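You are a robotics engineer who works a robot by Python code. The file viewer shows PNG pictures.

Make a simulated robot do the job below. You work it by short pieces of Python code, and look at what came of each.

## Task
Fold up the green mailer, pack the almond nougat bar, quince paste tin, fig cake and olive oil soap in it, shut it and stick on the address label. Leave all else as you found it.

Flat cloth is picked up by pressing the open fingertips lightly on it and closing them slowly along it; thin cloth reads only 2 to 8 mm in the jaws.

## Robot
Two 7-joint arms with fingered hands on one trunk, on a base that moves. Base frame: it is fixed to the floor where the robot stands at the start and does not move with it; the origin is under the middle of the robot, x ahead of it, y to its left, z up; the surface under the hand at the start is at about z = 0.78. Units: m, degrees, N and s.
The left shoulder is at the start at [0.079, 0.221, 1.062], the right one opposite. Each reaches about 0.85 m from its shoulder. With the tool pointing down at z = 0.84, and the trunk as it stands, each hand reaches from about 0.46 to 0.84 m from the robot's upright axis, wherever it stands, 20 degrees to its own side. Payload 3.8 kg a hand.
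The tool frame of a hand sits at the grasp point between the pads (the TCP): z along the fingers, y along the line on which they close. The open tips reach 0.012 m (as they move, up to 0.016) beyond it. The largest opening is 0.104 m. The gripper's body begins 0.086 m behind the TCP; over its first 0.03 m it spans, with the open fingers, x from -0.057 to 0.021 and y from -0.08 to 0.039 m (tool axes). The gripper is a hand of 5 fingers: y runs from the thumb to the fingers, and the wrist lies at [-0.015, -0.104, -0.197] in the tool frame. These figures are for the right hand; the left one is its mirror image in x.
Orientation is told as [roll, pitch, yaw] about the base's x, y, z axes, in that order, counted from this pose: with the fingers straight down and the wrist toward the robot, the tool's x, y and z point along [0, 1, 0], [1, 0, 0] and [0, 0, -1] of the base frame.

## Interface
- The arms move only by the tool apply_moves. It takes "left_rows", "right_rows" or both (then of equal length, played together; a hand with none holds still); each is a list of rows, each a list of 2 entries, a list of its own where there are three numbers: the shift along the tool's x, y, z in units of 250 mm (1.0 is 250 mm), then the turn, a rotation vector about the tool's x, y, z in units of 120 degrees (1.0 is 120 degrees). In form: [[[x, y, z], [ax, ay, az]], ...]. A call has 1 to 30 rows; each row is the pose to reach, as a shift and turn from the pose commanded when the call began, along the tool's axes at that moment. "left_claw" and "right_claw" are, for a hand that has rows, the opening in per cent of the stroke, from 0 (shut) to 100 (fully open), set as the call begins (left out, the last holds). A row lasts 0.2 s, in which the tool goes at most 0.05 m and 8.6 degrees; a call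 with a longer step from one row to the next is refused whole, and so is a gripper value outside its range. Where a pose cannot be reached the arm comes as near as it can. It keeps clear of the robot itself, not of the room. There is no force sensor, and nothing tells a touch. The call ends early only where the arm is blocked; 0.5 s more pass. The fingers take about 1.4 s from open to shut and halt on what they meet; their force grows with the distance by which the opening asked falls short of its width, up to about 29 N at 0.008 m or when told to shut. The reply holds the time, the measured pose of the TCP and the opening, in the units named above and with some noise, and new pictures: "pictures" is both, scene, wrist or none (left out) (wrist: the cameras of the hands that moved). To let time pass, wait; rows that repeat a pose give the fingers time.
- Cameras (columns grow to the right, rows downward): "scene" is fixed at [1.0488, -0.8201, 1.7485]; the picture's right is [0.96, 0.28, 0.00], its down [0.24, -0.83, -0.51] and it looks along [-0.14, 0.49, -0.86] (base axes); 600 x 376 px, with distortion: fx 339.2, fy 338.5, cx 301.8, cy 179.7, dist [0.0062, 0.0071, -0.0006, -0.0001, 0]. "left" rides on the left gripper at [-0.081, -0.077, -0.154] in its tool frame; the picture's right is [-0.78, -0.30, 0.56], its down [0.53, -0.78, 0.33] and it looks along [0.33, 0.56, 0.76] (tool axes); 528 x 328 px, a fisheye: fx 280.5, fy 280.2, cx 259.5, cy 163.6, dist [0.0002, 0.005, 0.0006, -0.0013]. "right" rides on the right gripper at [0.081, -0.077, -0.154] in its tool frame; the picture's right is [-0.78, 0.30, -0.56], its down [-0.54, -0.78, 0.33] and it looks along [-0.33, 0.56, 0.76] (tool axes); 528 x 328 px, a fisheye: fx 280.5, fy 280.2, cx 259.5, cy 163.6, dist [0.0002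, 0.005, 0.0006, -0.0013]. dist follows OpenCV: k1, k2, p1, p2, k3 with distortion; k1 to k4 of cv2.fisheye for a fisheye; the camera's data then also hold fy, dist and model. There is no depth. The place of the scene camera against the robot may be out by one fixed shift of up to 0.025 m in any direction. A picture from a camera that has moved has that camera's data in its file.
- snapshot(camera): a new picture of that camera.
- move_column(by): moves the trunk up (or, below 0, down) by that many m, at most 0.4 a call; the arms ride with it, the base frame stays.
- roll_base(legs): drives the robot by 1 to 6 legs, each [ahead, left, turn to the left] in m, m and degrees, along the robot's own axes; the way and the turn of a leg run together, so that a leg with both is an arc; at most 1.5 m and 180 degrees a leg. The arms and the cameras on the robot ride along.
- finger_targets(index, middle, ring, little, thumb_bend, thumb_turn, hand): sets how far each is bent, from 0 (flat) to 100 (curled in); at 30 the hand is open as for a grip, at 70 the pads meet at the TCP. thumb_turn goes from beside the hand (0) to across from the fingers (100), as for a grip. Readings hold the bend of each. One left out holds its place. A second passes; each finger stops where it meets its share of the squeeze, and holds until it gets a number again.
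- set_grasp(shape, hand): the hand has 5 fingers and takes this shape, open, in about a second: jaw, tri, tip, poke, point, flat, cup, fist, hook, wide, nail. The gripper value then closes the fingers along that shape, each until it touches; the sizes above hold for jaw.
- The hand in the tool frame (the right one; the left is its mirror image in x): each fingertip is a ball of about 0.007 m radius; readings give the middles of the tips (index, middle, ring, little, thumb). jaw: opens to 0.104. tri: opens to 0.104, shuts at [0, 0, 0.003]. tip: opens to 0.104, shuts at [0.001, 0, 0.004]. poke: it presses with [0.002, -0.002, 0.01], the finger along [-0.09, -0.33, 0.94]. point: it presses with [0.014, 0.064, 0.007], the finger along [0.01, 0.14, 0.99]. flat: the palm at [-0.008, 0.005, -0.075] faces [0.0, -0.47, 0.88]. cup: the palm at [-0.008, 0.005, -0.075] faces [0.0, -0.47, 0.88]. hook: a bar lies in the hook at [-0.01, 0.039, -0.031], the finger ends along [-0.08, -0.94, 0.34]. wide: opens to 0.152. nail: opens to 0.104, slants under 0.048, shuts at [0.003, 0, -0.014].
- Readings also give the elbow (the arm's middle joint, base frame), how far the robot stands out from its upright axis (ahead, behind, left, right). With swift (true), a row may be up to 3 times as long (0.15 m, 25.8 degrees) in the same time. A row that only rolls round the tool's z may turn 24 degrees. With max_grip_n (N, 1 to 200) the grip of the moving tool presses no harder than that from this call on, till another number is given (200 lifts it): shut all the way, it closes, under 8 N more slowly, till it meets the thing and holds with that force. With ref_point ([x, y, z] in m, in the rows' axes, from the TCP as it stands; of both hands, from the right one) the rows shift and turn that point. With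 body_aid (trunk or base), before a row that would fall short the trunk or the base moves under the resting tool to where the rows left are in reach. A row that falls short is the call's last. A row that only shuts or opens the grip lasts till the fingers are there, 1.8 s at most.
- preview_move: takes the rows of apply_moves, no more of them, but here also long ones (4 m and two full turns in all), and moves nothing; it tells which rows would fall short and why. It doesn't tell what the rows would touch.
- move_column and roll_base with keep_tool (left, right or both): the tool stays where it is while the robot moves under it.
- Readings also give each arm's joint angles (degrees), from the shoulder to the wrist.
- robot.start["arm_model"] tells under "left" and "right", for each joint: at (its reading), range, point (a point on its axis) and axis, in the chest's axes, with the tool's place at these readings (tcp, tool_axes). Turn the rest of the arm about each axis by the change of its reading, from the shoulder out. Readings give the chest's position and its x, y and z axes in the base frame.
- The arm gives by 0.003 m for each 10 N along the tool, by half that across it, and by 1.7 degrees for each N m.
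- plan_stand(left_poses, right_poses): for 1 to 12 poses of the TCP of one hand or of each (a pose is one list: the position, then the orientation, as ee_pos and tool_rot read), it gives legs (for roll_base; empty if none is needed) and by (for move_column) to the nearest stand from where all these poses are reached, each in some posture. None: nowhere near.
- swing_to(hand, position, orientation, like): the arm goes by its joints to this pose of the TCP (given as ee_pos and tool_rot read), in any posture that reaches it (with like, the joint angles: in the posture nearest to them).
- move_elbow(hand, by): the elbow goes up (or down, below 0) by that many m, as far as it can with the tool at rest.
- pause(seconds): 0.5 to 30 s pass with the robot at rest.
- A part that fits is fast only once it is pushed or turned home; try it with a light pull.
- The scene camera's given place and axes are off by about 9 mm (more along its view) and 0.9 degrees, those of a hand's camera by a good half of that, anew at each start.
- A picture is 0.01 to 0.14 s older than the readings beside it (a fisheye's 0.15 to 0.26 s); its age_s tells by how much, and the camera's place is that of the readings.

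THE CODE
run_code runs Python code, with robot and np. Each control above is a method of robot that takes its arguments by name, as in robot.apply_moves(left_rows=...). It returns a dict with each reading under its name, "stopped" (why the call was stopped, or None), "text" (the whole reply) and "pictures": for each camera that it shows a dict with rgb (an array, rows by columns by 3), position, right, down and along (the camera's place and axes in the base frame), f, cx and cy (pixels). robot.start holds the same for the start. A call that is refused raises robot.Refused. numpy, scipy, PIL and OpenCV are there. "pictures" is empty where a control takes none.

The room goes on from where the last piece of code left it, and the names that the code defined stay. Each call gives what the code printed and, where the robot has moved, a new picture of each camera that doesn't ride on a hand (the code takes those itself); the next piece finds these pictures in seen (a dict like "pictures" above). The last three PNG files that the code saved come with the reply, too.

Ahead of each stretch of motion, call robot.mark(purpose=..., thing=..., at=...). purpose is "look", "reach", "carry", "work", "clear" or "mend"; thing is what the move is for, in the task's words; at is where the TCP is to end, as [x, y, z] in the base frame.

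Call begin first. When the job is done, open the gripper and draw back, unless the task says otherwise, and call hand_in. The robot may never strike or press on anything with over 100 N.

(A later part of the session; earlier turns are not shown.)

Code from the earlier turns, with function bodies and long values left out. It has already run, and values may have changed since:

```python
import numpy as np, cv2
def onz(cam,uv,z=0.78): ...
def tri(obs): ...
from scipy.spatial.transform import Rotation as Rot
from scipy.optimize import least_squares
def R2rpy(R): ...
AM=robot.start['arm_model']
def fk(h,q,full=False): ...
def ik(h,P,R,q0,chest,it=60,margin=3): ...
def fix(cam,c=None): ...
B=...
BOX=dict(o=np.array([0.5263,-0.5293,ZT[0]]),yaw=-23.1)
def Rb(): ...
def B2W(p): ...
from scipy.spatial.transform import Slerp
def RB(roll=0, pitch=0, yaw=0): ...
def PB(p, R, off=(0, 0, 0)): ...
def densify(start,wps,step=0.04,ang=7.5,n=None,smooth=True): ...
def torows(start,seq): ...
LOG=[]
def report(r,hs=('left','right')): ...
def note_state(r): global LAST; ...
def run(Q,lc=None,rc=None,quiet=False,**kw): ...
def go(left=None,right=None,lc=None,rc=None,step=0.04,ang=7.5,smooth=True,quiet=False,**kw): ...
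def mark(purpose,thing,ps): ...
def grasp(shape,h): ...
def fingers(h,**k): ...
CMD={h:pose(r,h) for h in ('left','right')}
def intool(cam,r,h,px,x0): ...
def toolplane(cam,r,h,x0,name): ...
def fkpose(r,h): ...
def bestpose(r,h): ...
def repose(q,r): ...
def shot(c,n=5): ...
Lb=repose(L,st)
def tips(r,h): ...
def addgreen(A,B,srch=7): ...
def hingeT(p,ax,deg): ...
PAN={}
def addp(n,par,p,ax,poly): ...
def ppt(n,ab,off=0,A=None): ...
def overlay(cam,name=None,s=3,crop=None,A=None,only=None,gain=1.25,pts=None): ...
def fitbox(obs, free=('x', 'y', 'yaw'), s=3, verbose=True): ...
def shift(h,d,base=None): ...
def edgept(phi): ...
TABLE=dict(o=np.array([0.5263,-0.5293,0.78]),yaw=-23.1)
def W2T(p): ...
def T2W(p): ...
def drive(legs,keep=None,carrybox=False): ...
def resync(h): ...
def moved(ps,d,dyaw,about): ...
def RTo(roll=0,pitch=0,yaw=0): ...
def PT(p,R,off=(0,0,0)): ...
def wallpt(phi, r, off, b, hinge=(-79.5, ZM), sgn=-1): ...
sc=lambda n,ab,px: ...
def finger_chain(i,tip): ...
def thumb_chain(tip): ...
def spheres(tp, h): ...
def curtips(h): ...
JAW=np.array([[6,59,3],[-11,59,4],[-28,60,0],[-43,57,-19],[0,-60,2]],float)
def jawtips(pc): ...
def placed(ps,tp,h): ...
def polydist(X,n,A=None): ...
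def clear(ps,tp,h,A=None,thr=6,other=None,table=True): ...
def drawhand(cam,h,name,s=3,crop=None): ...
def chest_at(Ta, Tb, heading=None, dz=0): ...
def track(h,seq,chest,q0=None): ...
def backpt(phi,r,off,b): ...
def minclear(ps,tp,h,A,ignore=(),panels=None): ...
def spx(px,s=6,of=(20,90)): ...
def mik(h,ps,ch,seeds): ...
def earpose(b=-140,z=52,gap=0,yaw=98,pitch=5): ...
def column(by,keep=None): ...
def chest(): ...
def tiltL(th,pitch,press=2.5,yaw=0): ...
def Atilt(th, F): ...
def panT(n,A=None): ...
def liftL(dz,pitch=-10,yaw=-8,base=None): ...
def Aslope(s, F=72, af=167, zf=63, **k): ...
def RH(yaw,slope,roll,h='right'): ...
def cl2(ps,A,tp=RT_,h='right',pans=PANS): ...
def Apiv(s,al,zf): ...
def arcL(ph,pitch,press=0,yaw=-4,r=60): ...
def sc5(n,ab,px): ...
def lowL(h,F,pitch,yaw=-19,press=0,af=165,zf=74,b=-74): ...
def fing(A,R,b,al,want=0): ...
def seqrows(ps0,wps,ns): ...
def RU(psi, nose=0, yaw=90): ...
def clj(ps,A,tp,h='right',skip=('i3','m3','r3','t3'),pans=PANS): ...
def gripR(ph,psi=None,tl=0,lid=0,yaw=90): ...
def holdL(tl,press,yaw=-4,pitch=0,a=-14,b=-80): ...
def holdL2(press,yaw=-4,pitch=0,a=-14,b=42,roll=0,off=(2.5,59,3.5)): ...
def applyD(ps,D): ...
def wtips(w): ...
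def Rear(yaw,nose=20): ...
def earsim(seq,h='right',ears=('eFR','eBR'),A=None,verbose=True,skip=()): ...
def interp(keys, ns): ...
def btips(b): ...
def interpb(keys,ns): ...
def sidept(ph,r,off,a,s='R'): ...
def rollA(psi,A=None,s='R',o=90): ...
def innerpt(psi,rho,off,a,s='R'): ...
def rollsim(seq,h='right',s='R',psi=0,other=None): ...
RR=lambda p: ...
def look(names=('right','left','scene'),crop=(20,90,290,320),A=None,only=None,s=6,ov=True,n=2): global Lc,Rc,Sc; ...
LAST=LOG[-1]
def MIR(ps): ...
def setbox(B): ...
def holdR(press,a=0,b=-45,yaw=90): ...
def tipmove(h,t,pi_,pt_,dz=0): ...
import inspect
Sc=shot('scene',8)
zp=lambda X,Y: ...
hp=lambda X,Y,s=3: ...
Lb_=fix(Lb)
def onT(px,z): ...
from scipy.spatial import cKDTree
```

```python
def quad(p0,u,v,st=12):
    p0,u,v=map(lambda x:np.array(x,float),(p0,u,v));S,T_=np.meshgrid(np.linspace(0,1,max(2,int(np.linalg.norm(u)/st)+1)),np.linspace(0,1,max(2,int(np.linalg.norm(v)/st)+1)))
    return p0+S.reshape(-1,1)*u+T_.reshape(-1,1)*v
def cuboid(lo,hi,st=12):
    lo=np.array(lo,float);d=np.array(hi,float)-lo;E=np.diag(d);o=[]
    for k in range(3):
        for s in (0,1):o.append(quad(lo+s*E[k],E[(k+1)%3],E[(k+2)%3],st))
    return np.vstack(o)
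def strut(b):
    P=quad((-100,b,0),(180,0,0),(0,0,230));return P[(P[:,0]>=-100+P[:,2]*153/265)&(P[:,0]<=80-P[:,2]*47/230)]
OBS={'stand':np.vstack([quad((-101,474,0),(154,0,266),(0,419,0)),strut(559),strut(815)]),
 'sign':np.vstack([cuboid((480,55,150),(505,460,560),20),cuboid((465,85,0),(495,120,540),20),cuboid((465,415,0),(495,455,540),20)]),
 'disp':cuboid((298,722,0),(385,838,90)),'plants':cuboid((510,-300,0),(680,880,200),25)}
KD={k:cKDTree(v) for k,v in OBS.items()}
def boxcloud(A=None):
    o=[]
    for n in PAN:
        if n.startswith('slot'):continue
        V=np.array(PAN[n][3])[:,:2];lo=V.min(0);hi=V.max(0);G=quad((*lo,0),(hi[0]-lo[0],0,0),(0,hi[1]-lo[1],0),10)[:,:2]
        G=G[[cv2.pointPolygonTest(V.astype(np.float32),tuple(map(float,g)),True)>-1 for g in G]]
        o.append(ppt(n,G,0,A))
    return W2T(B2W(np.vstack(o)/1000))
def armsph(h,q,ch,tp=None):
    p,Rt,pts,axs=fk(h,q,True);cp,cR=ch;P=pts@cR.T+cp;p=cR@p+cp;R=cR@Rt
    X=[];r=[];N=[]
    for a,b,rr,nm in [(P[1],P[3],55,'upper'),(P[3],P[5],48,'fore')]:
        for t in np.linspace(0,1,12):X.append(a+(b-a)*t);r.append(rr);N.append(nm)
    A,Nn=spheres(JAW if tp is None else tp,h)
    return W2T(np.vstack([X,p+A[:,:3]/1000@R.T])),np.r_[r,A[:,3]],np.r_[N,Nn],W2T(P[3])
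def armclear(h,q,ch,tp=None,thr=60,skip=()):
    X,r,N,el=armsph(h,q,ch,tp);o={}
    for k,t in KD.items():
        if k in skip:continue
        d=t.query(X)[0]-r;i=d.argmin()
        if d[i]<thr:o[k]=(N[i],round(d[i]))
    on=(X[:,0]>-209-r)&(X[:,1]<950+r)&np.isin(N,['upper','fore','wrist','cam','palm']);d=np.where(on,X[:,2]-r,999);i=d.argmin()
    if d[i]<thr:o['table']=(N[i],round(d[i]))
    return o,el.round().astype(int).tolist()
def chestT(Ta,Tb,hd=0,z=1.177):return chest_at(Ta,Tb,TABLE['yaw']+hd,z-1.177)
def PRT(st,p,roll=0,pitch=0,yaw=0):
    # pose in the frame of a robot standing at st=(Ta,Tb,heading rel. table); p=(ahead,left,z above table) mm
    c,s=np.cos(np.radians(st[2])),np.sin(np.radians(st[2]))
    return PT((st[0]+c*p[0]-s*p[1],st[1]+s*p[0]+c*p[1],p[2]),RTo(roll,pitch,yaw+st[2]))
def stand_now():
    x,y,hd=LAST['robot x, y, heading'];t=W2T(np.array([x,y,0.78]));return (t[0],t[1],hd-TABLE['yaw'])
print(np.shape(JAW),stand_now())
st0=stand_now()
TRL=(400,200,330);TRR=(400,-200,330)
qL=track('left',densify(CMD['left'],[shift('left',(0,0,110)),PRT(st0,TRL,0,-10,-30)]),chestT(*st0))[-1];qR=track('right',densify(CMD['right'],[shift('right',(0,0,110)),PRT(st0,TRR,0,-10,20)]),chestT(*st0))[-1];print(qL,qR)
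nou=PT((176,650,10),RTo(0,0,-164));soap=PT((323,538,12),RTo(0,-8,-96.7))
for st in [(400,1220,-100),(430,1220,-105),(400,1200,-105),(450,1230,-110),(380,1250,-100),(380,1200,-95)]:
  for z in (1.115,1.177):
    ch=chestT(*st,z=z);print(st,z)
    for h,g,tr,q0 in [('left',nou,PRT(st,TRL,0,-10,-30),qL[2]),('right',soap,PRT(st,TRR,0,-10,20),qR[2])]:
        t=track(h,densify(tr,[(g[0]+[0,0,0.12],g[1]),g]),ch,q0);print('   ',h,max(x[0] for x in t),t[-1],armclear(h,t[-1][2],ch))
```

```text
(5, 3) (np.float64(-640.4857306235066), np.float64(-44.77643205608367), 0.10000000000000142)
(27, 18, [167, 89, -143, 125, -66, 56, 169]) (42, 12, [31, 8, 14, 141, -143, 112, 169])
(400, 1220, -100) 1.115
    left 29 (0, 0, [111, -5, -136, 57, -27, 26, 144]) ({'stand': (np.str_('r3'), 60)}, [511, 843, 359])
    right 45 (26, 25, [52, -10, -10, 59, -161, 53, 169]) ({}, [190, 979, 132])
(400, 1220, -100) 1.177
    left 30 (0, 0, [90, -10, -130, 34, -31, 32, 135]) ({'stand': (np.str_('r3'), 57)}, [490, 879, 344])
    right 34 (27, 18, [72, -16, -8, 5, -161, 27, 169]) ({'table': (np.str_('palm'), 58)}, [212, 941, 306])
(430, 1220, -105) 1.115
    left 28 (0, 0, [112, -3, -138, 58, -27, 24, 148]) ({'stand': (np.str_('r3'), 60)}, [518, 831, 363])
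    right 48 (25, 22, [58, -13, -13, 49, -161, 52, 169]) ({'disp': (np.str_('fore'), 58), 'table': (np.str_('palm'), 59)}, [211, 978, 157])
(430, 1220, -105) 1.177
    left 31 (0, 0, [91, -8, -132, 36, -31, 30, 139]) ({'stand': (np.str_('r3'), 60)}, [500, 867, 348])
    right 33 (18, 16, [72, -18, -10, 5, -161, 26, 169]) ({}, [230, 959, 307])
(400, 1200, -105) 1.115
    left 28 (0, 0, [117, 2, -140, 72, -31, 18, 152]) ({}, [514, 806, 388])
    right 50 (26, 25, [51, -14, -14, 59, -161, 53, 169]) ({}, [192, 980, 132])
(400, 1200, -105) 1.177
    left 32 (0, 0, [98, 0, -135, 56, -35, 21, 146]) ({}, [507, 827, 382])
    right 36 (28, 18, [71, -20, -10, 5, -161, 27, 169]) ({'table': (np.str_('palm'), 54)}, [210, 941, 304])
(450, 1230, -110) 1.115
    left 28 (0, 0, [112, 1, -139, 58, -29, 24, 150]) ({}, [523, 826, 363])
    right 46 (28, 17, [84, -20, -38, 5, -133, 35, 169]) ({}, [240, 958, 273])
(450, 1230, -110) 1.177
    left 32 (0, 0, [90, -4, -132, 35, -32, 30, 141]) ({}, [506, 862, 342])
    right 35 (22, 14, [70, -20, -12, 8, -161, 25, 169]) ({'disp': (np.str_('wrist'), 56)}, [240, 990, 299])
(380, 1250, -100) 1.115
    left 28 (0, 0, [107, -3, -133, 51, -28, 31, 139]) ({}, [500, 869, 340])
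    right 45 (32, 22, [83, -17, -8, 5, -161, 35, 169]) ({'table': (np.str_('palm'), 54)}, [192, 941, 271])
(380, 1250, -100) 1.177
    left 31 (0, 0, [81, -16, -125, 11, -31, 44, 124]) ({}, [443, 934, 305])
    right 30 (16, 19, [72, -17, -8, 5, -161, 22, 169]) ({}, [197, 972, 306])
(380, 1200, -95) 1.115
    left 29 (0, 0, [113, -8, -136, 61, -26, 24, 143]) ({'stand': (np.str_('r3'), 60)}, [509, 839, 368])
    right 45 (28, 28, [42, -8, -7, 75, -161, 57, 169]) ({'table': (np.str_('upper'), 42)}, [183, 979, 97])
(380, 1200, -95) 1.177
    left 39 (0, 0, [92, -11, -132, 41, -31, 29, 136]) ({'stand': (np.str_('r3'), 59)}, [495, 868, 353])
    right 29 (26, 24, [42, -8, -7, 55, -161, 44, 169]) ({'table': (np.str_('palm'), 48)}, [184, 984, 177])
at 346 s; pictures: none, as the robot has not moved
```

```python
for l in [robot.start]+LOG[::5]:
    hd=l['robot x, y, heading'][2];b=np.r_[l['robot x, y, heading'][:2],0];Rz=Rot.from_euler('z',-hd,degrees=True).as_matrix()
    s=''
    for h in ('left','right'):
        s+=' | %s %s %s el %s'%((Rz@(np.array(l[h+'_ee_pos'])-b)).round(2),np.round(np.array(l[h+'_tool_rot'])-[0,0,hd]).astype(int),np.round(l[h+'_joint angles']).astype(int),(Rz@(np.array(l[h+'_elbow'])-b)).round(2))
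    print(l['time_s'],s)
```

```text
0.0  | [0.58 0.15 0.99] [0 0 0] [  70   22  -24  108   30 -115   32] el [0.32 0.32 0.93] | [ 0.48 -0.34  0.92] [0 0 0] [ 30 103 -12 127  80 -56  41] el [ 0.09 -0.51  1.13]
5.5  | [0.57 0.16 0.99] [0 0 0] [ 52  25 -28 104  26 -98  32] el [0.25 0.33 1.  ] | [ 0.48 -0.34  0.92] [0 0 0] [ 18  75 -16 119  55 -63  36] el [ 0.09 -0.5   1.1 ]
14.8  | [0.57 0.03 0.79] [  0   0 -85] [ 55  10 -38  55  67 -76 -65] el [0.27 0.25 1.  ] | [ 0.43 -0.08  0.79] [  0 -10   0] [ 17  32 -48 123 -10 -77  58] el [ 0.11 -0.36  0.92]
23.9  | [0.58 0.03 0.79] [  0   0 -86] [ 55  10 -38  55  67 -76 -65] el [0.27 0.26 1.  ] | [0.44 0.   0.8 ] [  0 -17   2] [ 19  20 -57 116 -24 -77  60] el [ 0.12 -0.3   0.9 ]
31.9  | [0.49 0.05 0.77] [  3   2 -30] [ 27  23 -41 105  19 -70  14] el [0.16 0.32 0.92] | [ 0.44 -0.16  0.83] [  0 -30  19] [  2  65 -38 130 -23 -34  76] el [ 0.06 -0.47  1.03]
44.8  | [0.57 0.22 0.78] [ 0 10  0] [ 34  26 -24  86  24 -76  21] el [0.19 0.34 0.95] | [ 0.57 -0.27  0.78] [ 0 10  0] [ 48  45 -50  83  44 -64  31] el [ 0.2  -0.41  1.02]
56.3  | [0.56 0.   0.81] [  0   0 -71] [ 49  11 -38  70  57 -72 -42] el [0.26 0.26 0.98] | [ 0.48 -0.13  0.81] [  0 -34  17] [ 11  53 -46 119 -32 -35  79] el [ 0.08 -0.44  0.98]
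71.1  | [ 0.56 -0.    0.79] [  0  -1 -71] [ 48  10 -38  67  57 -68 -45] el [0.25 0.25 0.98] | [ 0.52 -0.12  0.83] [ 0 -7 17] [ 45  47 -58 112  28 -59  44] el [ 0.19 -0.42  1.02]
112.7  | [ 0.36 -0.07  0.89] [ 0  0 17] [  20   -9  -56  116  -33 -116   55] el [0.12 0.15 0.9 ] | [ 0.53 -0.29  0.9 ] [  0 -10  76] [ 56  58 -47  76 113 -74 -71] el [ 0.19 -0.45  1.08]
121.0  | [ 0.36 -0.02  0.84] [  0 -12   0] [ 19  18 -65 128 -26 -95  61] el [0.12 0.29 0.9 ] | [ 0.54 -0.29  0.9 ] [  0 -10  75] [ 56  58 -47  76 112 -74 -71] el [ 0.19 -0.46  1.08]
130.7  | [ 0.33 -0.05  0.83] [  0 -25 -18] [ 23  26 -74 140 -34 -85  55] el [0.13 0.33 0.84] | [ 0.61 -0.26  0.81] [  0 -20  90] [  80   23  -33   12   93  -99 -108] el [ 0.33 -0.32  1.03]
138.8  | [ 0.37 -0.04  0.84] [  0 -18 -26] [ 24  25 -60 140 -11 -82  42] el [0.14 0.32 0.85] | [ 0.61 -0.21  0.78] [  0 -10  74] [ 55  33 -31  62  88 -76 -70] el [ 0.26 -0.36  0.95]
170.3  | [ 0.44 -0.01  0.83] [  0  15 -22] [  44   11  -44  113   24 -108   32] el [0.24 0.26 0.88] | [ 0.53 -0.29  0.81] [54  2 44] [  58   36  -24   39  101 -102  -34] el [ 0.26 -0.38  0.97]
187.0  | [ 0.42 -0.03  0.79] [  0  -2 -16] [ 38  20 -58 122   7 -91  48] el [0.21 0.3  0.87] | [ 0.58 -0.17  0.8 ] [ 42 -11  54] [ 63  24 -29  39  98 -91 -48] el [ 0.3  -0.32  0.96]
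198.3  | [ 0.43 -0.04  0.99] [  0 -13 -34] [  54   15  -42  134   29 -101   32] el [0.28 0.28 0.92] | [ 0.66 -0.18  0.84] [-90  75 158] [ 59  33 -33  55  98 -80 118] el [ 0.27 -0.36  0.96]
212.2  | [ 0.41 -0.05  0.79] [  0  -2 -17] [ 36  16 -60 122   2 -93  48] el [0.2  0.28 0.85] | [ 0.55 -0.13  0.91] [ 90  11 -13] [ 13  45 -16 110  95 -20  48] el [ 0.1  -0.42  0.9 ]
221.2  | [0.38 0.05 0.8 ] [ 0 -1 -5] [ 28  30 -51 136   3 -99  53] el [0.16 0.35 0.86] | [ 0.55 -0.12  0.91] [90  9  0] [ 20  38 -13 101 109 -38  29] el [ 0.13 -0.4   0.88]
229.3  | [0.39 0.05 0.79] [ 0 -2 -4] [ 27  30 -52 136   0 -96  54] el [0.16 0.35 0.86] | [ 0.47 -0.15  0.83] [70  0 -5] [ -3  48  -7 115  99 -28  18] el [ 0.05 -0.43  0.91]
239.0  | [0.39 0.05 0.79] [ 0 -2 -4] [ 27  30 -52 136   0 -96  54] el [0.16 0.34 0.86] | [ 0.45 -0.14  0.83] [70  0 -4] [ -9  48  -5 119  99 -27  18] el [ 0.03 -0.44  0.91]
246.4  | [0.39 0.05 0.79] [ 0 -2 -4] [ 27  30 -52 136   0 -96  54] el [0.15 0.34 0.86] | [ 0.45 -0.14  0.83] [70  0 -6] [ -8  55  -9 120 102 -18  19] el [ 0.04 -0.46  0.93]
271.3  | [0.39 0.05 0.79] [ 0 -2 -4] [ 27  30 -52 136   0 -96  54] el [0.15 0.34 0.86] | [ 0.44 -0.09  0.87] [  0 -25  86] [ 53  62 -52 113 -60  50 119] el [ 0.18 -0.47  1.  ]
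306.9  | [0.39 0.06 0.82] [ 0  0 -4] [  30   30  -46  138    9 -102   52] el [0.17 0.35 0.87] | [ 0.44 -0.11  0.82] [  0 -10  85] [ 58  60 -60 112 -77  55 129] el [ 0.19 -0.46  1.01]
315.3  | [0.45 0.18 0.82] [-70   0 -11] [  0  44   2 105 113 -54   0] el [0.06 0.43 0.89] | [ 0.46 -0.11  0.82] [  0 -10  94] [ 62  54 -60 101 -72  66 118] el [ 0.22 -0.44  1.  ]
323.3  | [0.44 0.17 0.83] [-70   0   5] [-14  44   5 119 102 -34  13] el [0.   0.42 0.91] | [ 0.46 -0.03  0.8 ] [ 0  0 95] [ 68  39 -69  99 -89  65 134] el [ 0.28 -0.39  0.99]
331.2  | [0.34 0.18 0.75] [-90   0  14] [-30  56 -15 110  21  38  99] el [-0.02  0.46  0.96] | [ 0.47 -0.03  0.79] [ 0  0 95] [ 70  39 -70  99 -88  65 134] el [ 0.28 -0.38  0.99]
343.2  | [0.44 0.14 0.82] [  0 -10 -82] [ 49  65 -50 114 -77  56 130] el [0.17 0.48 1.  ] | [ 0.46 -0.03  0.79] [ 0  0 95] [ 70  39 -70  99 -88  65 135] el [ 0.28 -0.39  0.98]
at 346 s; pictures: none, as the robot has not moved
```

```python
QN=[40,35,-35,100,20,-85,35]
def ikn(h,ps,ch,q0=QN,qref=None,it=25,w=np.array([1,1,1,0,.3,0,.3])):
    # IK with a pull of the spare joint toward qref
    qref=np.array(QN if qref is None else qref,float);q,ep,er=ik(h,ps[0],ps[1],q0,ch,80)
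    for k in range(it):
        p,Rt,pts,axs=fk(h,q,True);J=np.r_[np.cross(axs,p-pts).T,0.2*axs.T];n=np.linalg.svd(J)[2][-1]
        s=np.clip((n*w)@(qref-q)/max((n*w)@n,1e-3),-8,8)
        if abs(s)<0.3:break
        q2,e2,r2=ik(h,ps[0],ps[1],q+n*s,ch,30)
        if e2>max(ep,0.001) or r2>max(er,0.3):break
        q,ep,er=q2,e2,r2
    return round(ep*1000),round(er),q.round().astype(int).tolist()
for st in [(400,1220,-100),(430,1220,-105),(400,1200,-105),(380,1250,-100),(350,1220,-95),(380,1220,-90)]:
  for z in (1.115,1.177):
    ch=chestT(*st,z=z);print(st,z)
    for h,g in [('left',nou),('right',soap)]:
        t=ikn(h,g,ch);print('   ',h,t,armclear(h,t[2],ch))
for z in (1.115,1.177):
  for tr in [((480,240,300),0,-25,-10),((460,240,300),0,-15,-20),((460,200,330),0,-20,-30)]:
    print(z,tr,ikn('left',PRT(st0,*tr),chestT(*st0,z=z)))
r=robot.plan_stand(left_poses=[list(nou[0])+list(R2rpy(nou[1]))],right_poses=[list(soap[0])+list(R2rpy(soap[1]))]);print(r)
```

```text
(400, 1220, -100) 1.115
    left (0, 0, [63, -5, -43, 57, 46, -67, -26]) ({'stand': (np.str_('r3'), 59), 'disp': (np.str_('fore'), 49), 'plants': (np.str_('upper'), -40)}, [520, 889, 168])
    right (0, 0, [61, -3, -45, 61, 3, -65, 42]) ({'disp': (np.str_('fore'), 49)}, [166, 957, 159])
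(400, 1220, -100) 1.177
    left (0, 0, [62, -12, -40, 34, 49, -56, -39]) ({'stand': (np.str_('r3'), 59), 'plants': (np.str_('upper'), 12)}, [490, 914, 254])
    right (0, 0, [59, -9, -45, 40, 1, -50, 43]) ({}, [199, 971, 238])
(430, 1220, -105) 1.115
    left (0, 0, [63, -3, -43, 58, 45, -67, -23]) ({'disp': (np.str_('fore'), 49), 'plants': (np.str_('upper'), -43)}, [530, 877, 167])
    right (0, 0, [63, -7, -46, 56, 5, -61, 38]) ({'disp': (np.str_('fore'), 50)}, [193, 970, 169])
(430, 1220, -105) 1.177
    left (0, 0, [62, -10, -40, 36, 48, -55, -35]) ({'stand': (np.str_('r3'), 58), 'plants': (np.str_('upper'), 3)}, [502, 903, 252])
    right (0, 0, [63, -14, -44, 30, 3, -44, 38]) ({}, [230, 979, 259])
(400, 1200, -105) 1.115
    left (0, 0, [58, 4, -44, 72, 46, -70, -19]) ({'disp': (np.str_('fore'), 42), 'plants': (np.str_('upper'), -42)}, [538, 861, 145])
    right (0, 0, [60, -8, -47, 61, 2, -65, 41]) ({'disp': (np.str_('fore'), 48)}, [171, 958, 157])
(400, 1200, -105) 1.177
    left (0, 0, [54, 0, -44, 56, 47, -60, -28]) ({'stand': (np.str_('r3'), 60), 'plants': (np.str_('upper'), -35)}, [524, 887, 213])
    right (0, 0, [58, -13, -47, 40, 0, -50, 42]) ({}, [200, 972, 236])
(380, 1250, -100) 1.115
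    left (0, 0, [66, -5, -40, 51, 49, -67, -32]) ({'disp': (np.str_('fore'), 57), 'plants': (np.str_('upper'), -22)}, [500, 911, 182])
    right (0, 0, [68, -11, -44, 44, 3, -58, 42]) ({'disp': (np.str_('fore'), 57)}, [183, 968, 193])
(380, 1250, -100) 1.177
    left (0, 0, [74, -15, -59, 11, 79, -49, -53]) ({}, [447, 933, 303])
    right (34, 2, [78, -11, -105, 25, 51, -38, 62]) ({'disp': (np.str_('wrist'), 45)}, [192, 974, 298])
(350, 1220, -95) 1.115
    left (0, 0, [62, -4, -44, 61, 49, -70, -30]) ({'disp': (np.str_('fore'), 47), 'plants': (np.str_('upper'), -28)}, [503, 903, 163])
    right (0, 0, [60, -3, -46, 63, 0, -68, 47]) ({'disp': (np.str_('fore'), 47)}, [140, 941, 154])
(350, 1220, -95) 1.177
    left (0, 0, [59, -10, -42, 40, 50, -59, -42]) ({'stand': (np.str_('r3'), 60), 'plants': (np.str_('upper'), 16)}, [476, 928, 239])
    right (0, 0, [58, -8, -46, 42, -2, -54, 49]) ({'disp': (np.str_('fore'), 60)}, [167, 957, 233])
(380, 1220, -90) 1.115
    left (0, 0, [68, -18, -42, 42, 47, -65, -36]) ({'stand': (np.str_('r3'), 60), 'plants': (np.str_('upper'), -14)}, [492, 917, 200])
    right (0, 0, [56, 9, -43, 74, 3, -71, 47]) ({'disp': (np.str_('fore'), 43)}, [133, 935, 138])
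(380, 1220, -90) 1.177
    left (8, 2, [76, -20, -90, 20, 104, -43, -47]) ({}, [473, 932, 302])
    right (0, 0, [53, 4, -44, 58, 1, -59, 48]) ({}, [159, 952, 209])
1.115 ((480, 240, 300), 0, -25, -10) (0, 0, [41, 39, 7, 139, 45, -97, 22])
1.115 ((460, 240, 300), 0, -15, -20) (0, 0, [48, 40, 7, 133, 60, -106, 16])
1.115 ((460, 200, 330), 0, -20, -30) (0, 0, [53, 41, 3, 132, 67, -100, 15])
1.177 ((480, 240, 300), 0, -25, -10) (0, 0, [22, 40, 6, 138, 39, -84, 20])
1.177 ((460, 240, 300), 0, -15, -20) (0, 0, [29, 40, 7, 133, 54, -94, 11])
1.177 ((460, 200, 330), 0, -20, -30) (0, 0, [34, 42, 4, 133, 62, -89, 9])
{'stopped': None, 'text': 'legs: [[0.75, 1.2, 0.0], [0.0, 0.0, -90.0]]\nby: -0.1', 'legs': [[0.75, 1.2, 0.0], [0.0, 0.0, -90.0]], 'by': -0.1, 'pictures': {}}
at 346 s; pictures: scene
```

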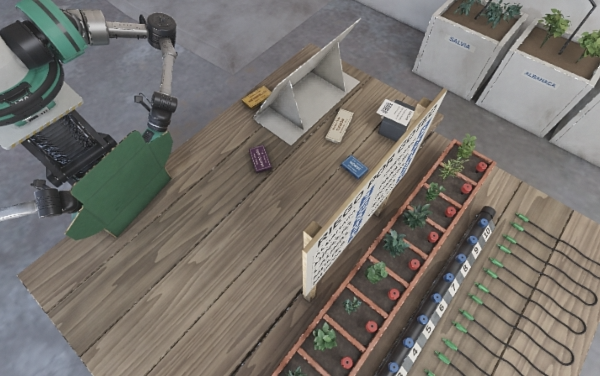

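```python
for z in (60,100):print([W2T(onz(Sc,p,0.7785+z/1000)[0]).round(0) for p in [(454.5,139.5),(495,162.5)]])
for z in (150,200):print('plant',W2T(onz(Sc,(470,135),0.7785+z/1000)[0]).round(0))
for st in [(100,1200,-90),(150,1200,-90),(200,1220,-90),(150,1220,-80),(100,1220,-75),(200,1250,-95),(250,1250,-100)]:
  for z in (1.177,):
    ch=chestT(*st,z=z)
    for qr in (QN,[50,60,-55,100,20,-70,35]):
        t=ikn('left',nou,ch,qref=qr);print(st,z,t,armclear('left',t[2],ch,thr=100))
print()
for st in [(420,1220,-90),(480,1220,-90),(450,1220,-85),(400,1220,-80),(350,1230,-75),(300,1230,-65)]:
  for z in (1.177,):
    ch=chestT(*st,z=z)
    for qr in (QN,[50,60,-55,100,20,-70,35]):
        t=ikn('right',soap,ch,qref=qr);print(st,z,t,armclear('right',t[2],ch,thr=100))
```

```text
[array([533., 821.,  60.]), array([679., 821.,  60.])]
[array([536., 783., 100.]), array([675., 783., 100.])]
plant [567. 783. 150.]
plant [569. 734. 200.]
(100, 1200, -90) 1.177 (0, 0, [45, 21, -37, 74, 65, -72, -51]) ({'stand': (np.str_('r3'), 59), 'disp': (np.str_('fore'), 60), 'plants': (np.str_('upper'), 78), 'table': (np.str_('palm'), 74)}, [409, 967, 191])
(100, 1200, -90) 1.177 (0, 0, [54, 29, -54, 74, 78, -63, -47]) ({'stand': (np.str_('r3'), 60), 'disp': (np.str_('wrist'), 69), 'plants': (np.str_('upper'), 47), 'table': (np.str_('palm'), 77)}, [442, 951, 227])
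(150, 1200, -90) 1.177 (0, 0, [47, 16, -40, 72, 61, -71, -47]) ({'stand': (np.str_('r3'), 62), 'disp': (np.str_('fore'), 61), 'plants': (np.str_('upper'), 53), 'table': (np.str_('palm'), 74)}, [433, 956, 192])
(150, 1200, -90) 1.177 (0, 0, [55, 23, -56, 72, 74, -62, -43]) ({'stand': (np.str_('r3'), 62), 'disp': (np.str_('wrist'), 66), 'plants': (np.str_('upper'), 25), 'table': (np.str_('palm'), 74)}, [463, 940, 223])
(200, 1220, -90) 1.177 (0, 0, [52, 7, -41, 60, 58, -68, -47]) ({'stand': (np.str_('r3'), 62), 'disp': (np.str_('wrist'), 65), 'plants': (np.str_('upper'), 50), 'table': (np.str_('palm'), 72)}, [437, 955, 206])
(200, 1220, -90) 1.177 (0, 0, [59, 13, -57, 60, 72, -61, -44]) ({'stand': (np.str_('r3'), 63), 'disp': (np.str_('wrist'), 64), 'plants': (np.str_('upper'), 27), 'table': (np.str_('palm'), 72)}, [463, 939, 231])
(150, 1220, -80) 1.177 (0, 0, [57, -3, -39, 47, 58, -70, -59]) ({'stand': (np.str_('r3'), 61), 'disp': (np.str_('wrist'), 68), 'table': (np.str_('palm'), 77)}, [383, 977, 228])
(150, 1220, -80) 1.177 (0, 0, [62, 2, -55, 47, 73, -64, -56]) ({'stand': (np.str_('r3'), 62), 'disp': (np.str_('wrist'), 65), 'plants': (np.str_('fore'), 89), 'table': (np.str_('palm'), 73)}, [405, 969, 243])
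(100, 1220, -75) 1.177 (0, 0, [60, -7, -37, 38, 59, -72, -68]) ({'stand': (np.str_('r3'), 59), 'disp': (np.str_('wrist'), 66), 'table': (np.str_('palm'), 70)}, [336, 987, 243])
(100, 1220, -75) 1.177 (0, 0, [64, -2, -52, 39, 74, -67, -65]) ({'stand': (np.str_('r3'), 61), 'disp': (np.str_('wrist'), 65), 'table': (np.str_('palm'), 74)}, [358, 983, 254])
(200, 1250, -95) 1.177 (0, 0, [54, 9, -38, 56, 60, -68, -50]) ({'stand': (np.str_('r3'), 58), 'disp': (np.str_('wrist'), 71), 'plants': (np.str_('upper'), 62), 'table': (np.str_('palm'), 77)}, [424, 958, 215])
(200, 1250, -95) 1.177 (0, 0, [60, 16, -54, 56, 74, -60, -46]) ({'stand': (np.str_('r3'), 61), 'disp': (np.str_('wrist'), 67), 'plants': (np.str_('upper'), 39), 'table': (np.str_('palm'), 75)}, [453, 945, 238])
(250, 1250, -100) 1.177 (0, 0, [53, 11, -38, 59, 58, -65, -43]) ({'stand': (np.str_('r3'), 59), 'disp': (np.str_('wrist'), 72), 'plants': (np.str_('upper'), 26), 'table': (np.str_('palm'), 82)}, [459, 942, 212])
(250, 1250, -100) 1.177 (0, 0, [60, 17, -55, 59, 72, -58, -40]) ({'stand': (np.str_('r3'), 58), 'disp': (np.str_('wrist'), 73), 'plants': (np.str_('upper'), 10), 'table': (np.str_('palm'), 83)}, [480, 924, 238])

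(420, 1220, -90) 1.177 (0, 0, [51, 10, -43, 62, 4, -58, 46]) ({'stand': (np.str_('upper'), 93), 'disp': (np.str_('fore'), 58), 'plants': (np.str_('cam'), 74), 'table': (np.str_('palm'), 81)}, [168, 960, 202])
(420, 1220, -90) 1.177 (0, 0, [59, 16, -60, 62, 15, -57, 56]) ({'stand': (np.str_('upper'), 53), 'disp': (np.str_('fore'), 65), 'plants': (np.str_('cam'), 73), 'table': (np.str_('palm'), 81)}, [143, 942, 231])
(480, 1220, -90) 1.177 (0, 0, [49, 17, -41, 66, 9, -57, 41]) ({'disp': (np.str_('fore'), 56), 'plants': (np.str_('cam'), 71), 'table': (np.str_('palm'), 78)}, [192, 970, 200])
(480, 1220, -90) 1.177 (0, 0, [57, 24, -59, 66, 19, -54, 52]) ({'stand': (np.str_('upper'), 77), 'disp': (np.str_('fore'), 57), 'plants': (np.str_('cam'), 73), 'table': (np.str_('palm'), 73)}, [163, 956, 230])
(450, 1220, -85) 1.177 (0, 0, [46, 21, -40, 72, 7, -60, 46]) ({'stand': (np.str_('upper'), 92), 'disp': (np.str_('fore'), 56), 'plants': (np.str_('cam'), 72), 'table': (np.str_('palm'), 81)}, [164, 958, 193])
(450, 1220, -85) 1.177 (0, 0, [55, 28, -58, 72, 17, -58, 58]) ({'stand': (np.str_('upper'), 48), 'disp': (np.str_('fore'), 61), 'plants': (np.str_('cam'), 69), 'table': (np.str_('palm'), 78)}, [137, 939, 228])
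(400, 1220, -80) 1.177 (0, 0, [44, 21, -39, 74, 4, -64, 52]) ({'stand': (np.str_('upper'), 66), 'disp': (np.str_('fore'), 52), 'plants': (np.str_('cam'), 73), 'table': (np.str_('palm'), 74)}, [136, 941, 187])
(400, 1220, -80) 1.177 (0, 0, [54, 29, -58, 74, 14, -62, 63]) ({'stand': (np.str_('upper'), 17), 'disp': (np.str_('fore'), 60), 'plants': (np.str_('cam'), 72), 'table': (np.str_('palm'), 76)}, [108, 916, 226])
(350, 1230, -75) 1.177 (0, 0, [45, 21, -39, 72, 2, -66, 56]) ({'stand': (np.str_('upper'), 40), 'disp': (np.str_('fore'), 53), 'plants': (np.str_('cam'), 79), 'table': (np.str_('palm'), 74)}, [112, 925, 190])
(350, 1230, -75) 1.177 (0, 0, [55, 28, -58, 72, 13, -65, 67]) ({'stand': (np.str_('upper'), -3), 'disp': (np.str_('fore'), 63), 'plants': (np.str_('cam'), 72), 'table': (np.str_('palm'), 78)}, [91, 899, 228])
(300, 1230, -65) 1.177 (0, 0, [41, 28, -37, 79, 1, -71, 62]) ({'stand': (np.str_('upper'), 3), 'disp': (np.str_('fore'), 56), 'plants': (np.str_('cam'), 76), 'table': (np.str_('palm'), 79)}, [79, 894, 189])
(300, 1230, -65) 1.177 (0, 0, [52, 36, -56, 79, 12, -70, 74]) ({'stand': (np.str_('upper'), -34), 'disp': (np.str_('fore'), 68), 'plants': (np.str_('cam'), 71), 'table': (np.str_('palm'), 85)}, [60, 863, 231])
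at 346 s; pictures: none, as the robot has not moved
```

```python
OBS['plants']=np.vstack([cuboid((525,-300,0),(685,815,90),25),cuboid((525,-300,90),(650,790,200),25)]);KD['plants']=cKDTree(OBS['plants'])
BOX['o']=BOX['o']+Rb()@np.array([0,0.008,0])
resyncR=bestpose(LAST,'right')
def jpath(h,q0,q1,n,ch):
    out=[]
    for t in np.linspace(0,1,n+1)[1:]:
        q=np.array(q0)+(np.array(q1)-np.array(q0))*t;p,R=fk(h,q);out.append(((ch[1]@p+ch[0],ch[1]@R),q))
    return out
ch=chest()
upR=[PB((2,-40,60),RB(0,0,90)),PB((-20,-70,135),RB(0,-8,88))]
tu=track('right',densify(CMD['right'],upR),ch);print(tu[-1])
trR=PRT(st0,(470,-270,240),0,-25,10);qtr=ikn('right',trR,ch);print(qtr)
KD['box']=cKDTree(boxcloud())
for ps,q in jpath('right',tu[-1][2],qtr[2],16,ch):
    print(W2T(ps[0]).round(0),q.round(0),armclear('right',q,ch,wtips(40)))
```

```text
(0, 0, [74, 48, -59, 107, -73, 72, 135])
(4, 1, [7, 64, 24, 141, 56, -68, 30])
[-193.  -74.  175.] [ 70.  49. -54. 109. -65.  63. 128.] ({}, [-389, -471, 232])
[-190.  -56.  220.] [ 66.  50. -49. 111. -57.  54. 122.] ({}, [-399, -476, 223])
[-182.  -50.  267.] [ 61.  51. -43. 113. -49.  46. 115.] ({}, [-410, -481, 215])
[-170.  -56.  312.] [ 57.  52. -38. 116. -41.  37. 109.] ({}, [-421, -485, 208])
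[-154.  -73.  353.] [ 53.  53. -33. 118. -33.  28. 102.] ({}, [-433, -490, 202])
[-137.  -99.  385.] [ 49.  54. -28. 120. -25.  20.  96.] ({}, [-445, -495, 198])
[-119. -130.  407.] [ 45.  55. -23. 122. -17.  11.  89.] ({}, [-457, -499, 194])
[-102. -163.  418.] [ 40.  56. -18. 124.  -8.   2.  82.] ({}, [-469, -504, 191])
[ -88. -197.  418.] [ 36.  57. -12. 126.  -0.  -7.  76.] ({}, [-481, -508, 190])
[ -78. -228.  409.] [ 32.  58.  -7. 128.   8. -16.  69.] ({}, [-493, -512, 189])
[ -74. -255.  391.] [ 28.  59.  -2. 130.  16. -24.  63.] ({}, [-505, -516, 190])
[ -77. -277.  366.] [ 24.  60.   3. 132.  24. -33.  56.] ({}, [-517, -520, 191])
[ -87. -293.  337.] [ 20.  61.   8. 135.  32. -42.  50.] ({}, [-528, -524, 194])
[-105. -304.  305.] [ 15.  62.  14. 137.  40. -50.  43.] ({}, [-539, -527, 197])
[-131. -311.  274.] [ 11.  63.  19. 139.  48. -59.  37.] ({}, [-549, -531, 202])
[-165. -316.  244.] [  7.  64.  24. 141.  56. -68.  30.] ({}, [-559, -534, 207])
at 346 s; pictures: none, as the robot has not moved
```

```python
trR=PRT(st0,(480,-260,240),0,-20,10);qtr=ikn('right',trR,ch,q0=[35,40,0,125,45,-90,25]);print(qtr)
jp=jpath('right',tu[-1][2],[25,45,0,133,45,-85,25] if qtr[0] else qtr[2],24,ch)
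# keep the swing low: take most of the rise out of it
def lowswing(jp,z0,k=0.5):
    P=np.array([ps[0] for ps,q in jp]);t=np.linspace(0,1,len(P)+1)[1:];lin=z0+(P[-1,2]-z0)*t
    return [(np.r_[p[:2],l+(p[2]-l)*k],ps[1]) for p,l,(ps,q) in zip(P,lin,jp)]
swR=lowswing(jp,upR[-1][0][2],0.55)
seqR=seqrows(CMD['right'],upR,[2,3])+densify(upR[-1],swR,step=0.045,ang=8.2,smooth=False)
newo=T2W((-100,65,0));newo[2]=BOX['o'][2];dyaw=TABLE['yaw']-BOX['yaw']
gL=moved(CMD['left'],newo-BOX['o']+[0,0,0.001],dyaw,BOX['o'])
sl_=Slerp([0,1],Rot.from_matrix([CMD['left'][1],gL[1]]));e=lambda t:t*t*(3-2*t)
seqL=[CMD['left']]*4+[(CMD['left'][0]+(gL[0]-CMD['left'][0])*e(t),sl_(e(t)).as_matrix()) for t in np.linspace(0,1,13)[1:]]
seqL+=[gL]*(len(seqR)-len(seqL));print(len(seqR),dyaw)
t=track('right',seqR,ch)
for ps,x in list(zip(seqR,t))[::2]:print(W2T(ps[0]).round(0),x,armclear('right',x[2],ch,wtips(40)))
print(robot.preview_move(right_rows=torows(CMD['right'],seqR[:30]),left_rows=torows(CMD['left'],seqL[:30]))['text'])
```

```text
(0, 0, [30, 37, 11, 139, 44, -95, 16])
29 -8.77673202620808
[-176.  -71.   35.] (0, 0, [72, 38, -69, 99, -86, 68, 134]) ({'box': (np.str_('t0'), 17)}, [-356, -425, 215])
[-182.  -78.   87.] (0, 0, [74, 41, -65, 102, -81, 71, 135]) ({'box': (np.str_('t2'), 10)}, [-360, -438, 229])
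[-194. -100.  137.] (0, 0, [74, 48, -59, 107, -73, 72, 135]) ({'box': (np.str_('t3'), 33)}, [-380, -467, 242])
[-189.  -60.  166.] (0, 0, [68, 47, -54, 109, -67, 61, 126]) ({}, [-386, -464, 223])
[-184.  -28.  201.] (0, 0, [60, 45, -47, 111, -61, 51, 116]) ({}, [-397, -458, 196])
[-174.  -14.  240.] (0, 0, [51, 42, -40, 113, -55, 42, 105]) ({}, [-412, -448, 164])
[-158.  -20.  280.] (0, 0, [41, 37, -30, 115, -49, 35, 94]) ({}, [-434, -431, 129])
[-135.  -48.  316.] (0, 0, [33, 30, -22, 117, -46, 28, 86]) ({'box': (np.str_('t3'), 50)}, [-455, -403, 96])
[-106.  -94.  341.] (0, 0, [26, 25, -15, 119, -45, 18, 82]) ({'box': (np.str_('t3'), 27)}, [-480, -383, 74])
[ -77. -151.  351.] (0, 0, [24, 27, -12, 123, -45, 2, 85]) ({'box': (np.str_('t3'), 30)}, [-490, -394, 76])
[ -56. -206.  342.] (0, 0, [27, 43, -16, 127, -35, -22, 89]) ({}, [-490, -460, 123])
[ -53. -249.  320.] (0, 0, [32, 60, -19, 132, -13, -40, 85]) ({}, [-496, -515, 192])
[ -72. -276.  292.] (0, 0, [37, 74, -21, 135, 12, -48, 78]) ({}, [-513, -544, 256])
[-110. -292.  265.] (0, 0, [41, 87, -20, 137, 38, -50, 67]) ({}, [-541, -557, 318])
[-162. -303.  243.] (0, 0, [41, 101, -19, 139, 64, -47, 51]) ({}, [-577, -555, 380])
every row is in reach
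left fingertips at the last pose, as now bent (base frame): [[0.503, -0.327, 0.815], [0.515, -0.334, 0.815], [0.53, -0.34, 0.819], [0.546, -0.345, 0.83], [0.513, -0.311, 0.816]]
right fingertips at the last pose, as now bent (base frame): [[0.299, -0.745, 1.031], [0.295, -0.761, 1.032], [0.291, -0.777, 1.036], [0.283, -0.791, 1.047], [0.223, -0.734, 1.004]]
at 346 s; pictures: scene
```

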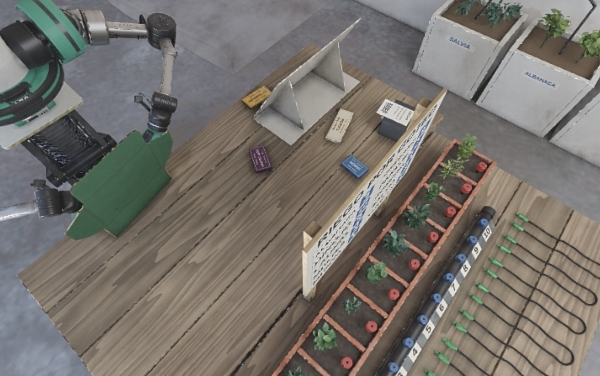

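```python
from scipy.interpolate import PchipInterpolator
def jspline(h,qs,n,ch,ts=None):
    f=PchipInterpolator(np.linspace(0,1,len(qs)) if ts is None else ts,np.array(qs,float));out=[]
    for t in np.linspace(0,1,n+1)[1:]:
        q=f(t);p,R=fk(h,q);out.append(((ch[1]@p+ch[0],ch[1]@R),q))
    return out
def fitflip(h,q0,q1,ch,mid,n=24):
    # joint path whose wrist turns evenly while the shoulder and elbow keep the TCP near a smooth line through mid
    p0=ch[1]@fk(h,q0)[0]+ch[0];p1=ch[1]@fk(h,q1)[0]+ch[0];f=PchipInterpolator([0,.5,1],np.array([p0,mid,p1]));out=[]
    for t in np.linspace(0,1,n+1)[1:]:
        ql=np.array(q0,float)+(np.array(q1,float)-q0)*t;tg=f(t)
        res=lambda x:np.r_[(ch[1]@fk(h,np.r_[x,ql[4:]])[0]+ch[0]-tg)*1000,(x-ql[:4])*1.0,max(0,x[3]-138)*10]
        q=np.r_[least_squares(res,ql[:4]).x,ql[4:]];p,R=fk(h,q);out.append(((ch[1]@p+ch[0],ch[1]@R),q))
    return out
trR=PRT(st0,(490,-260,230),0,-20,10);qtr=ikn('right',trR,ch,q0=[35,40,0,125,45,-90,25]);print(qtr)
jp=fitflip('right',tu[-1][2],qtr[2],ch,PRT(st0,(520,-200,210))[0])
for ps,q in jp[1::2]:print(W2T(ps[0]).round(0),q.round(0),armclear('right',q,ch,wtips(40)))
seqR=seqrows(CMD['right'],upR,[2,3])+densify(upR[-1],[x[0] for x in jp],step=0.045,ang=8.2,smooth=False);print(len(seqR))
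seqL=seqL[:16]+[gL]*(len(seqR)-16)
print(robot.preview_move(right_rows=torows(CMD['right'],seqR[:30]),left_rows=torows(CMD['left'],seqL[:30]))['text'])
```

```text
(0, 0, [28, 39, 10, 137, 44, -91, 16])
[-172. -132.  153.] [ 68.  59. -55. 110. -63.  58. 125.] ({'box': (np.str_('t3'), 44)}, [-425, -505, 246])
[-155. -159.  168.] [ 60.  68. -51. 114. -54.  45. 115.] ({'box': (np.str_('l3'), 40)}, [-467, -529, 256])
[-139. -183.  181.] [ 53.  76. -47. 118. -44.  31. 105.] ({'box': (np.str_('l3'), 36)}, [-501, -545, 272])
[-126. -205.  193.] [ 47.  82. -44. 122. -34.  18.  95.] ({'box': (np.str_('r3'), 32)}, [-525, -553, 289])
[-114. -222.  202.] [ 42.  86. -41. 127. -24.   4.  85.] ({'box': (np.str_('m3'), 33)}, [-538, -556, 303])
[-106. -235.  208.] [ 37.  87. -36. 131. -14. -10.  76.] ({'box': (np.str_('i3'), 35)}, [-543, -557, 307])
[-101. -246.  213.] [ 31.  85. -30. 135.  -5. -23.  66.] ({'box': (np.str_('i3'), 39)}, [-541, -556, 299])
[-100. -259.  220.] [  5.  50.   0. 138.   5. -37.  56.] ({}, [-568, -491, 137])
[ -98. -274.  222.] [ 12.  52.  -1. 139.  15. -50.  46.] ({}, [-544, -495, 145])
[-107. -288.  224.] [ 18.  48.   2. 139.  24. -64.  36.] ({}, [-525, -484, 136])
[-126. -299.  227.] [ 23.  44.   6. 138.  34. -77.  26.] ({}, [-506, -470, 127])
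[-151. -307.  230.] [ 28.  39.  10. 137.  44. -91.  16.] ({}, [-484, -454, 120])
25
every row is in reach
left fingertips at the last pose, as now bent (base frame): [[0.503, -0.327, 0.815], [0.515, -0.334, 0.815], [0.53, -0.34, 0.819], [0.546, -0.345, 0.83], [0.513, -0.311, 0.816]]
right fingertips at the last pose, as now bent (base frame): [[0.307, -0.753, 1.018], [0.303, -0.769, 1.019], [0.299, -0.785, 1.022], [0.292, -0.798, 1.033], [0.231, -0.742, 0.991]]
at 346 s; pictures: scene
```

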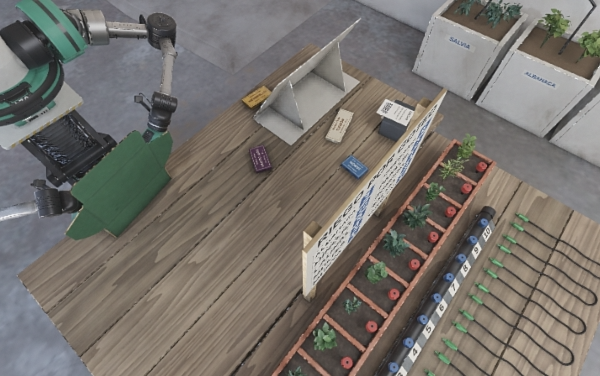

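```python
mark('carry','green mailer: fully onto the table',gL)
r=run({'left':seqL,'right':seqR})
BOX['o']=newo.copy();BOX['yaw']=TABLE['yaw']
look(('right','left','scene'),crop=(40,80,310,310),only=['base','sL','iL','iR','oL','oR','F','B','lid','dL','dR']+[k for k in PAN if 'tuck' in k],n=2);print(list(PAN))
```

```text
MSG ["left joints allow a turn about the tool's z of: [290.0, -50.0]", "right joints allow a turn about the tool's z of: [120.0, -210.0]"]
left tcp [119.7 203.   37.1] err [-0.2  0.2  0.7] [-0.1  0.1  0.2] w 0.0112 bend [65.0, 66.0, 68.0, 69.0, 67.0, 100.0] q [60.9, 50.5, -48.5, 74.6, -69.4, 80.2, 101.6]
   tips [[114.8, 188.4, 35.3], [127.1, 187.6, 36.1], [144.3, 188.6, 40.1], [161.7, 187.9, 51.1], [119.6, 207.8, 36.0]]
right tcp [ -11.3 -275.9  226.4] err [-2.1  4.4 -1.6] [-0.  -0.1 -0. ] w 0.067 bend [44.0, 44.0, 43.0, 44.0, 45.0, 99.0] q [57.5, 93.5, -37.7, 138.0, 58.9, -50.7, 48.8]
   tips [[28.0, -268.9, 236.3], [28.3, -285.9, 237.8], [28.4, -302.2, 241.8], [24.6, -316.6, 252.8], [-51.3, -277.1, 209.0]]
['base', 'F', 'B', 'lid', 'tuck', 'eFL', 'eBL', 'dL', 'oL', 'sL', 'iL', 'slot0L', 'slot1L', 'eFR', 'eBR', 'dR', 'oR', 'sR', 'iR', 'slot0R', 'slot1R']
at 352 s; pictures: scene, a.png, b.png, c.png
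```

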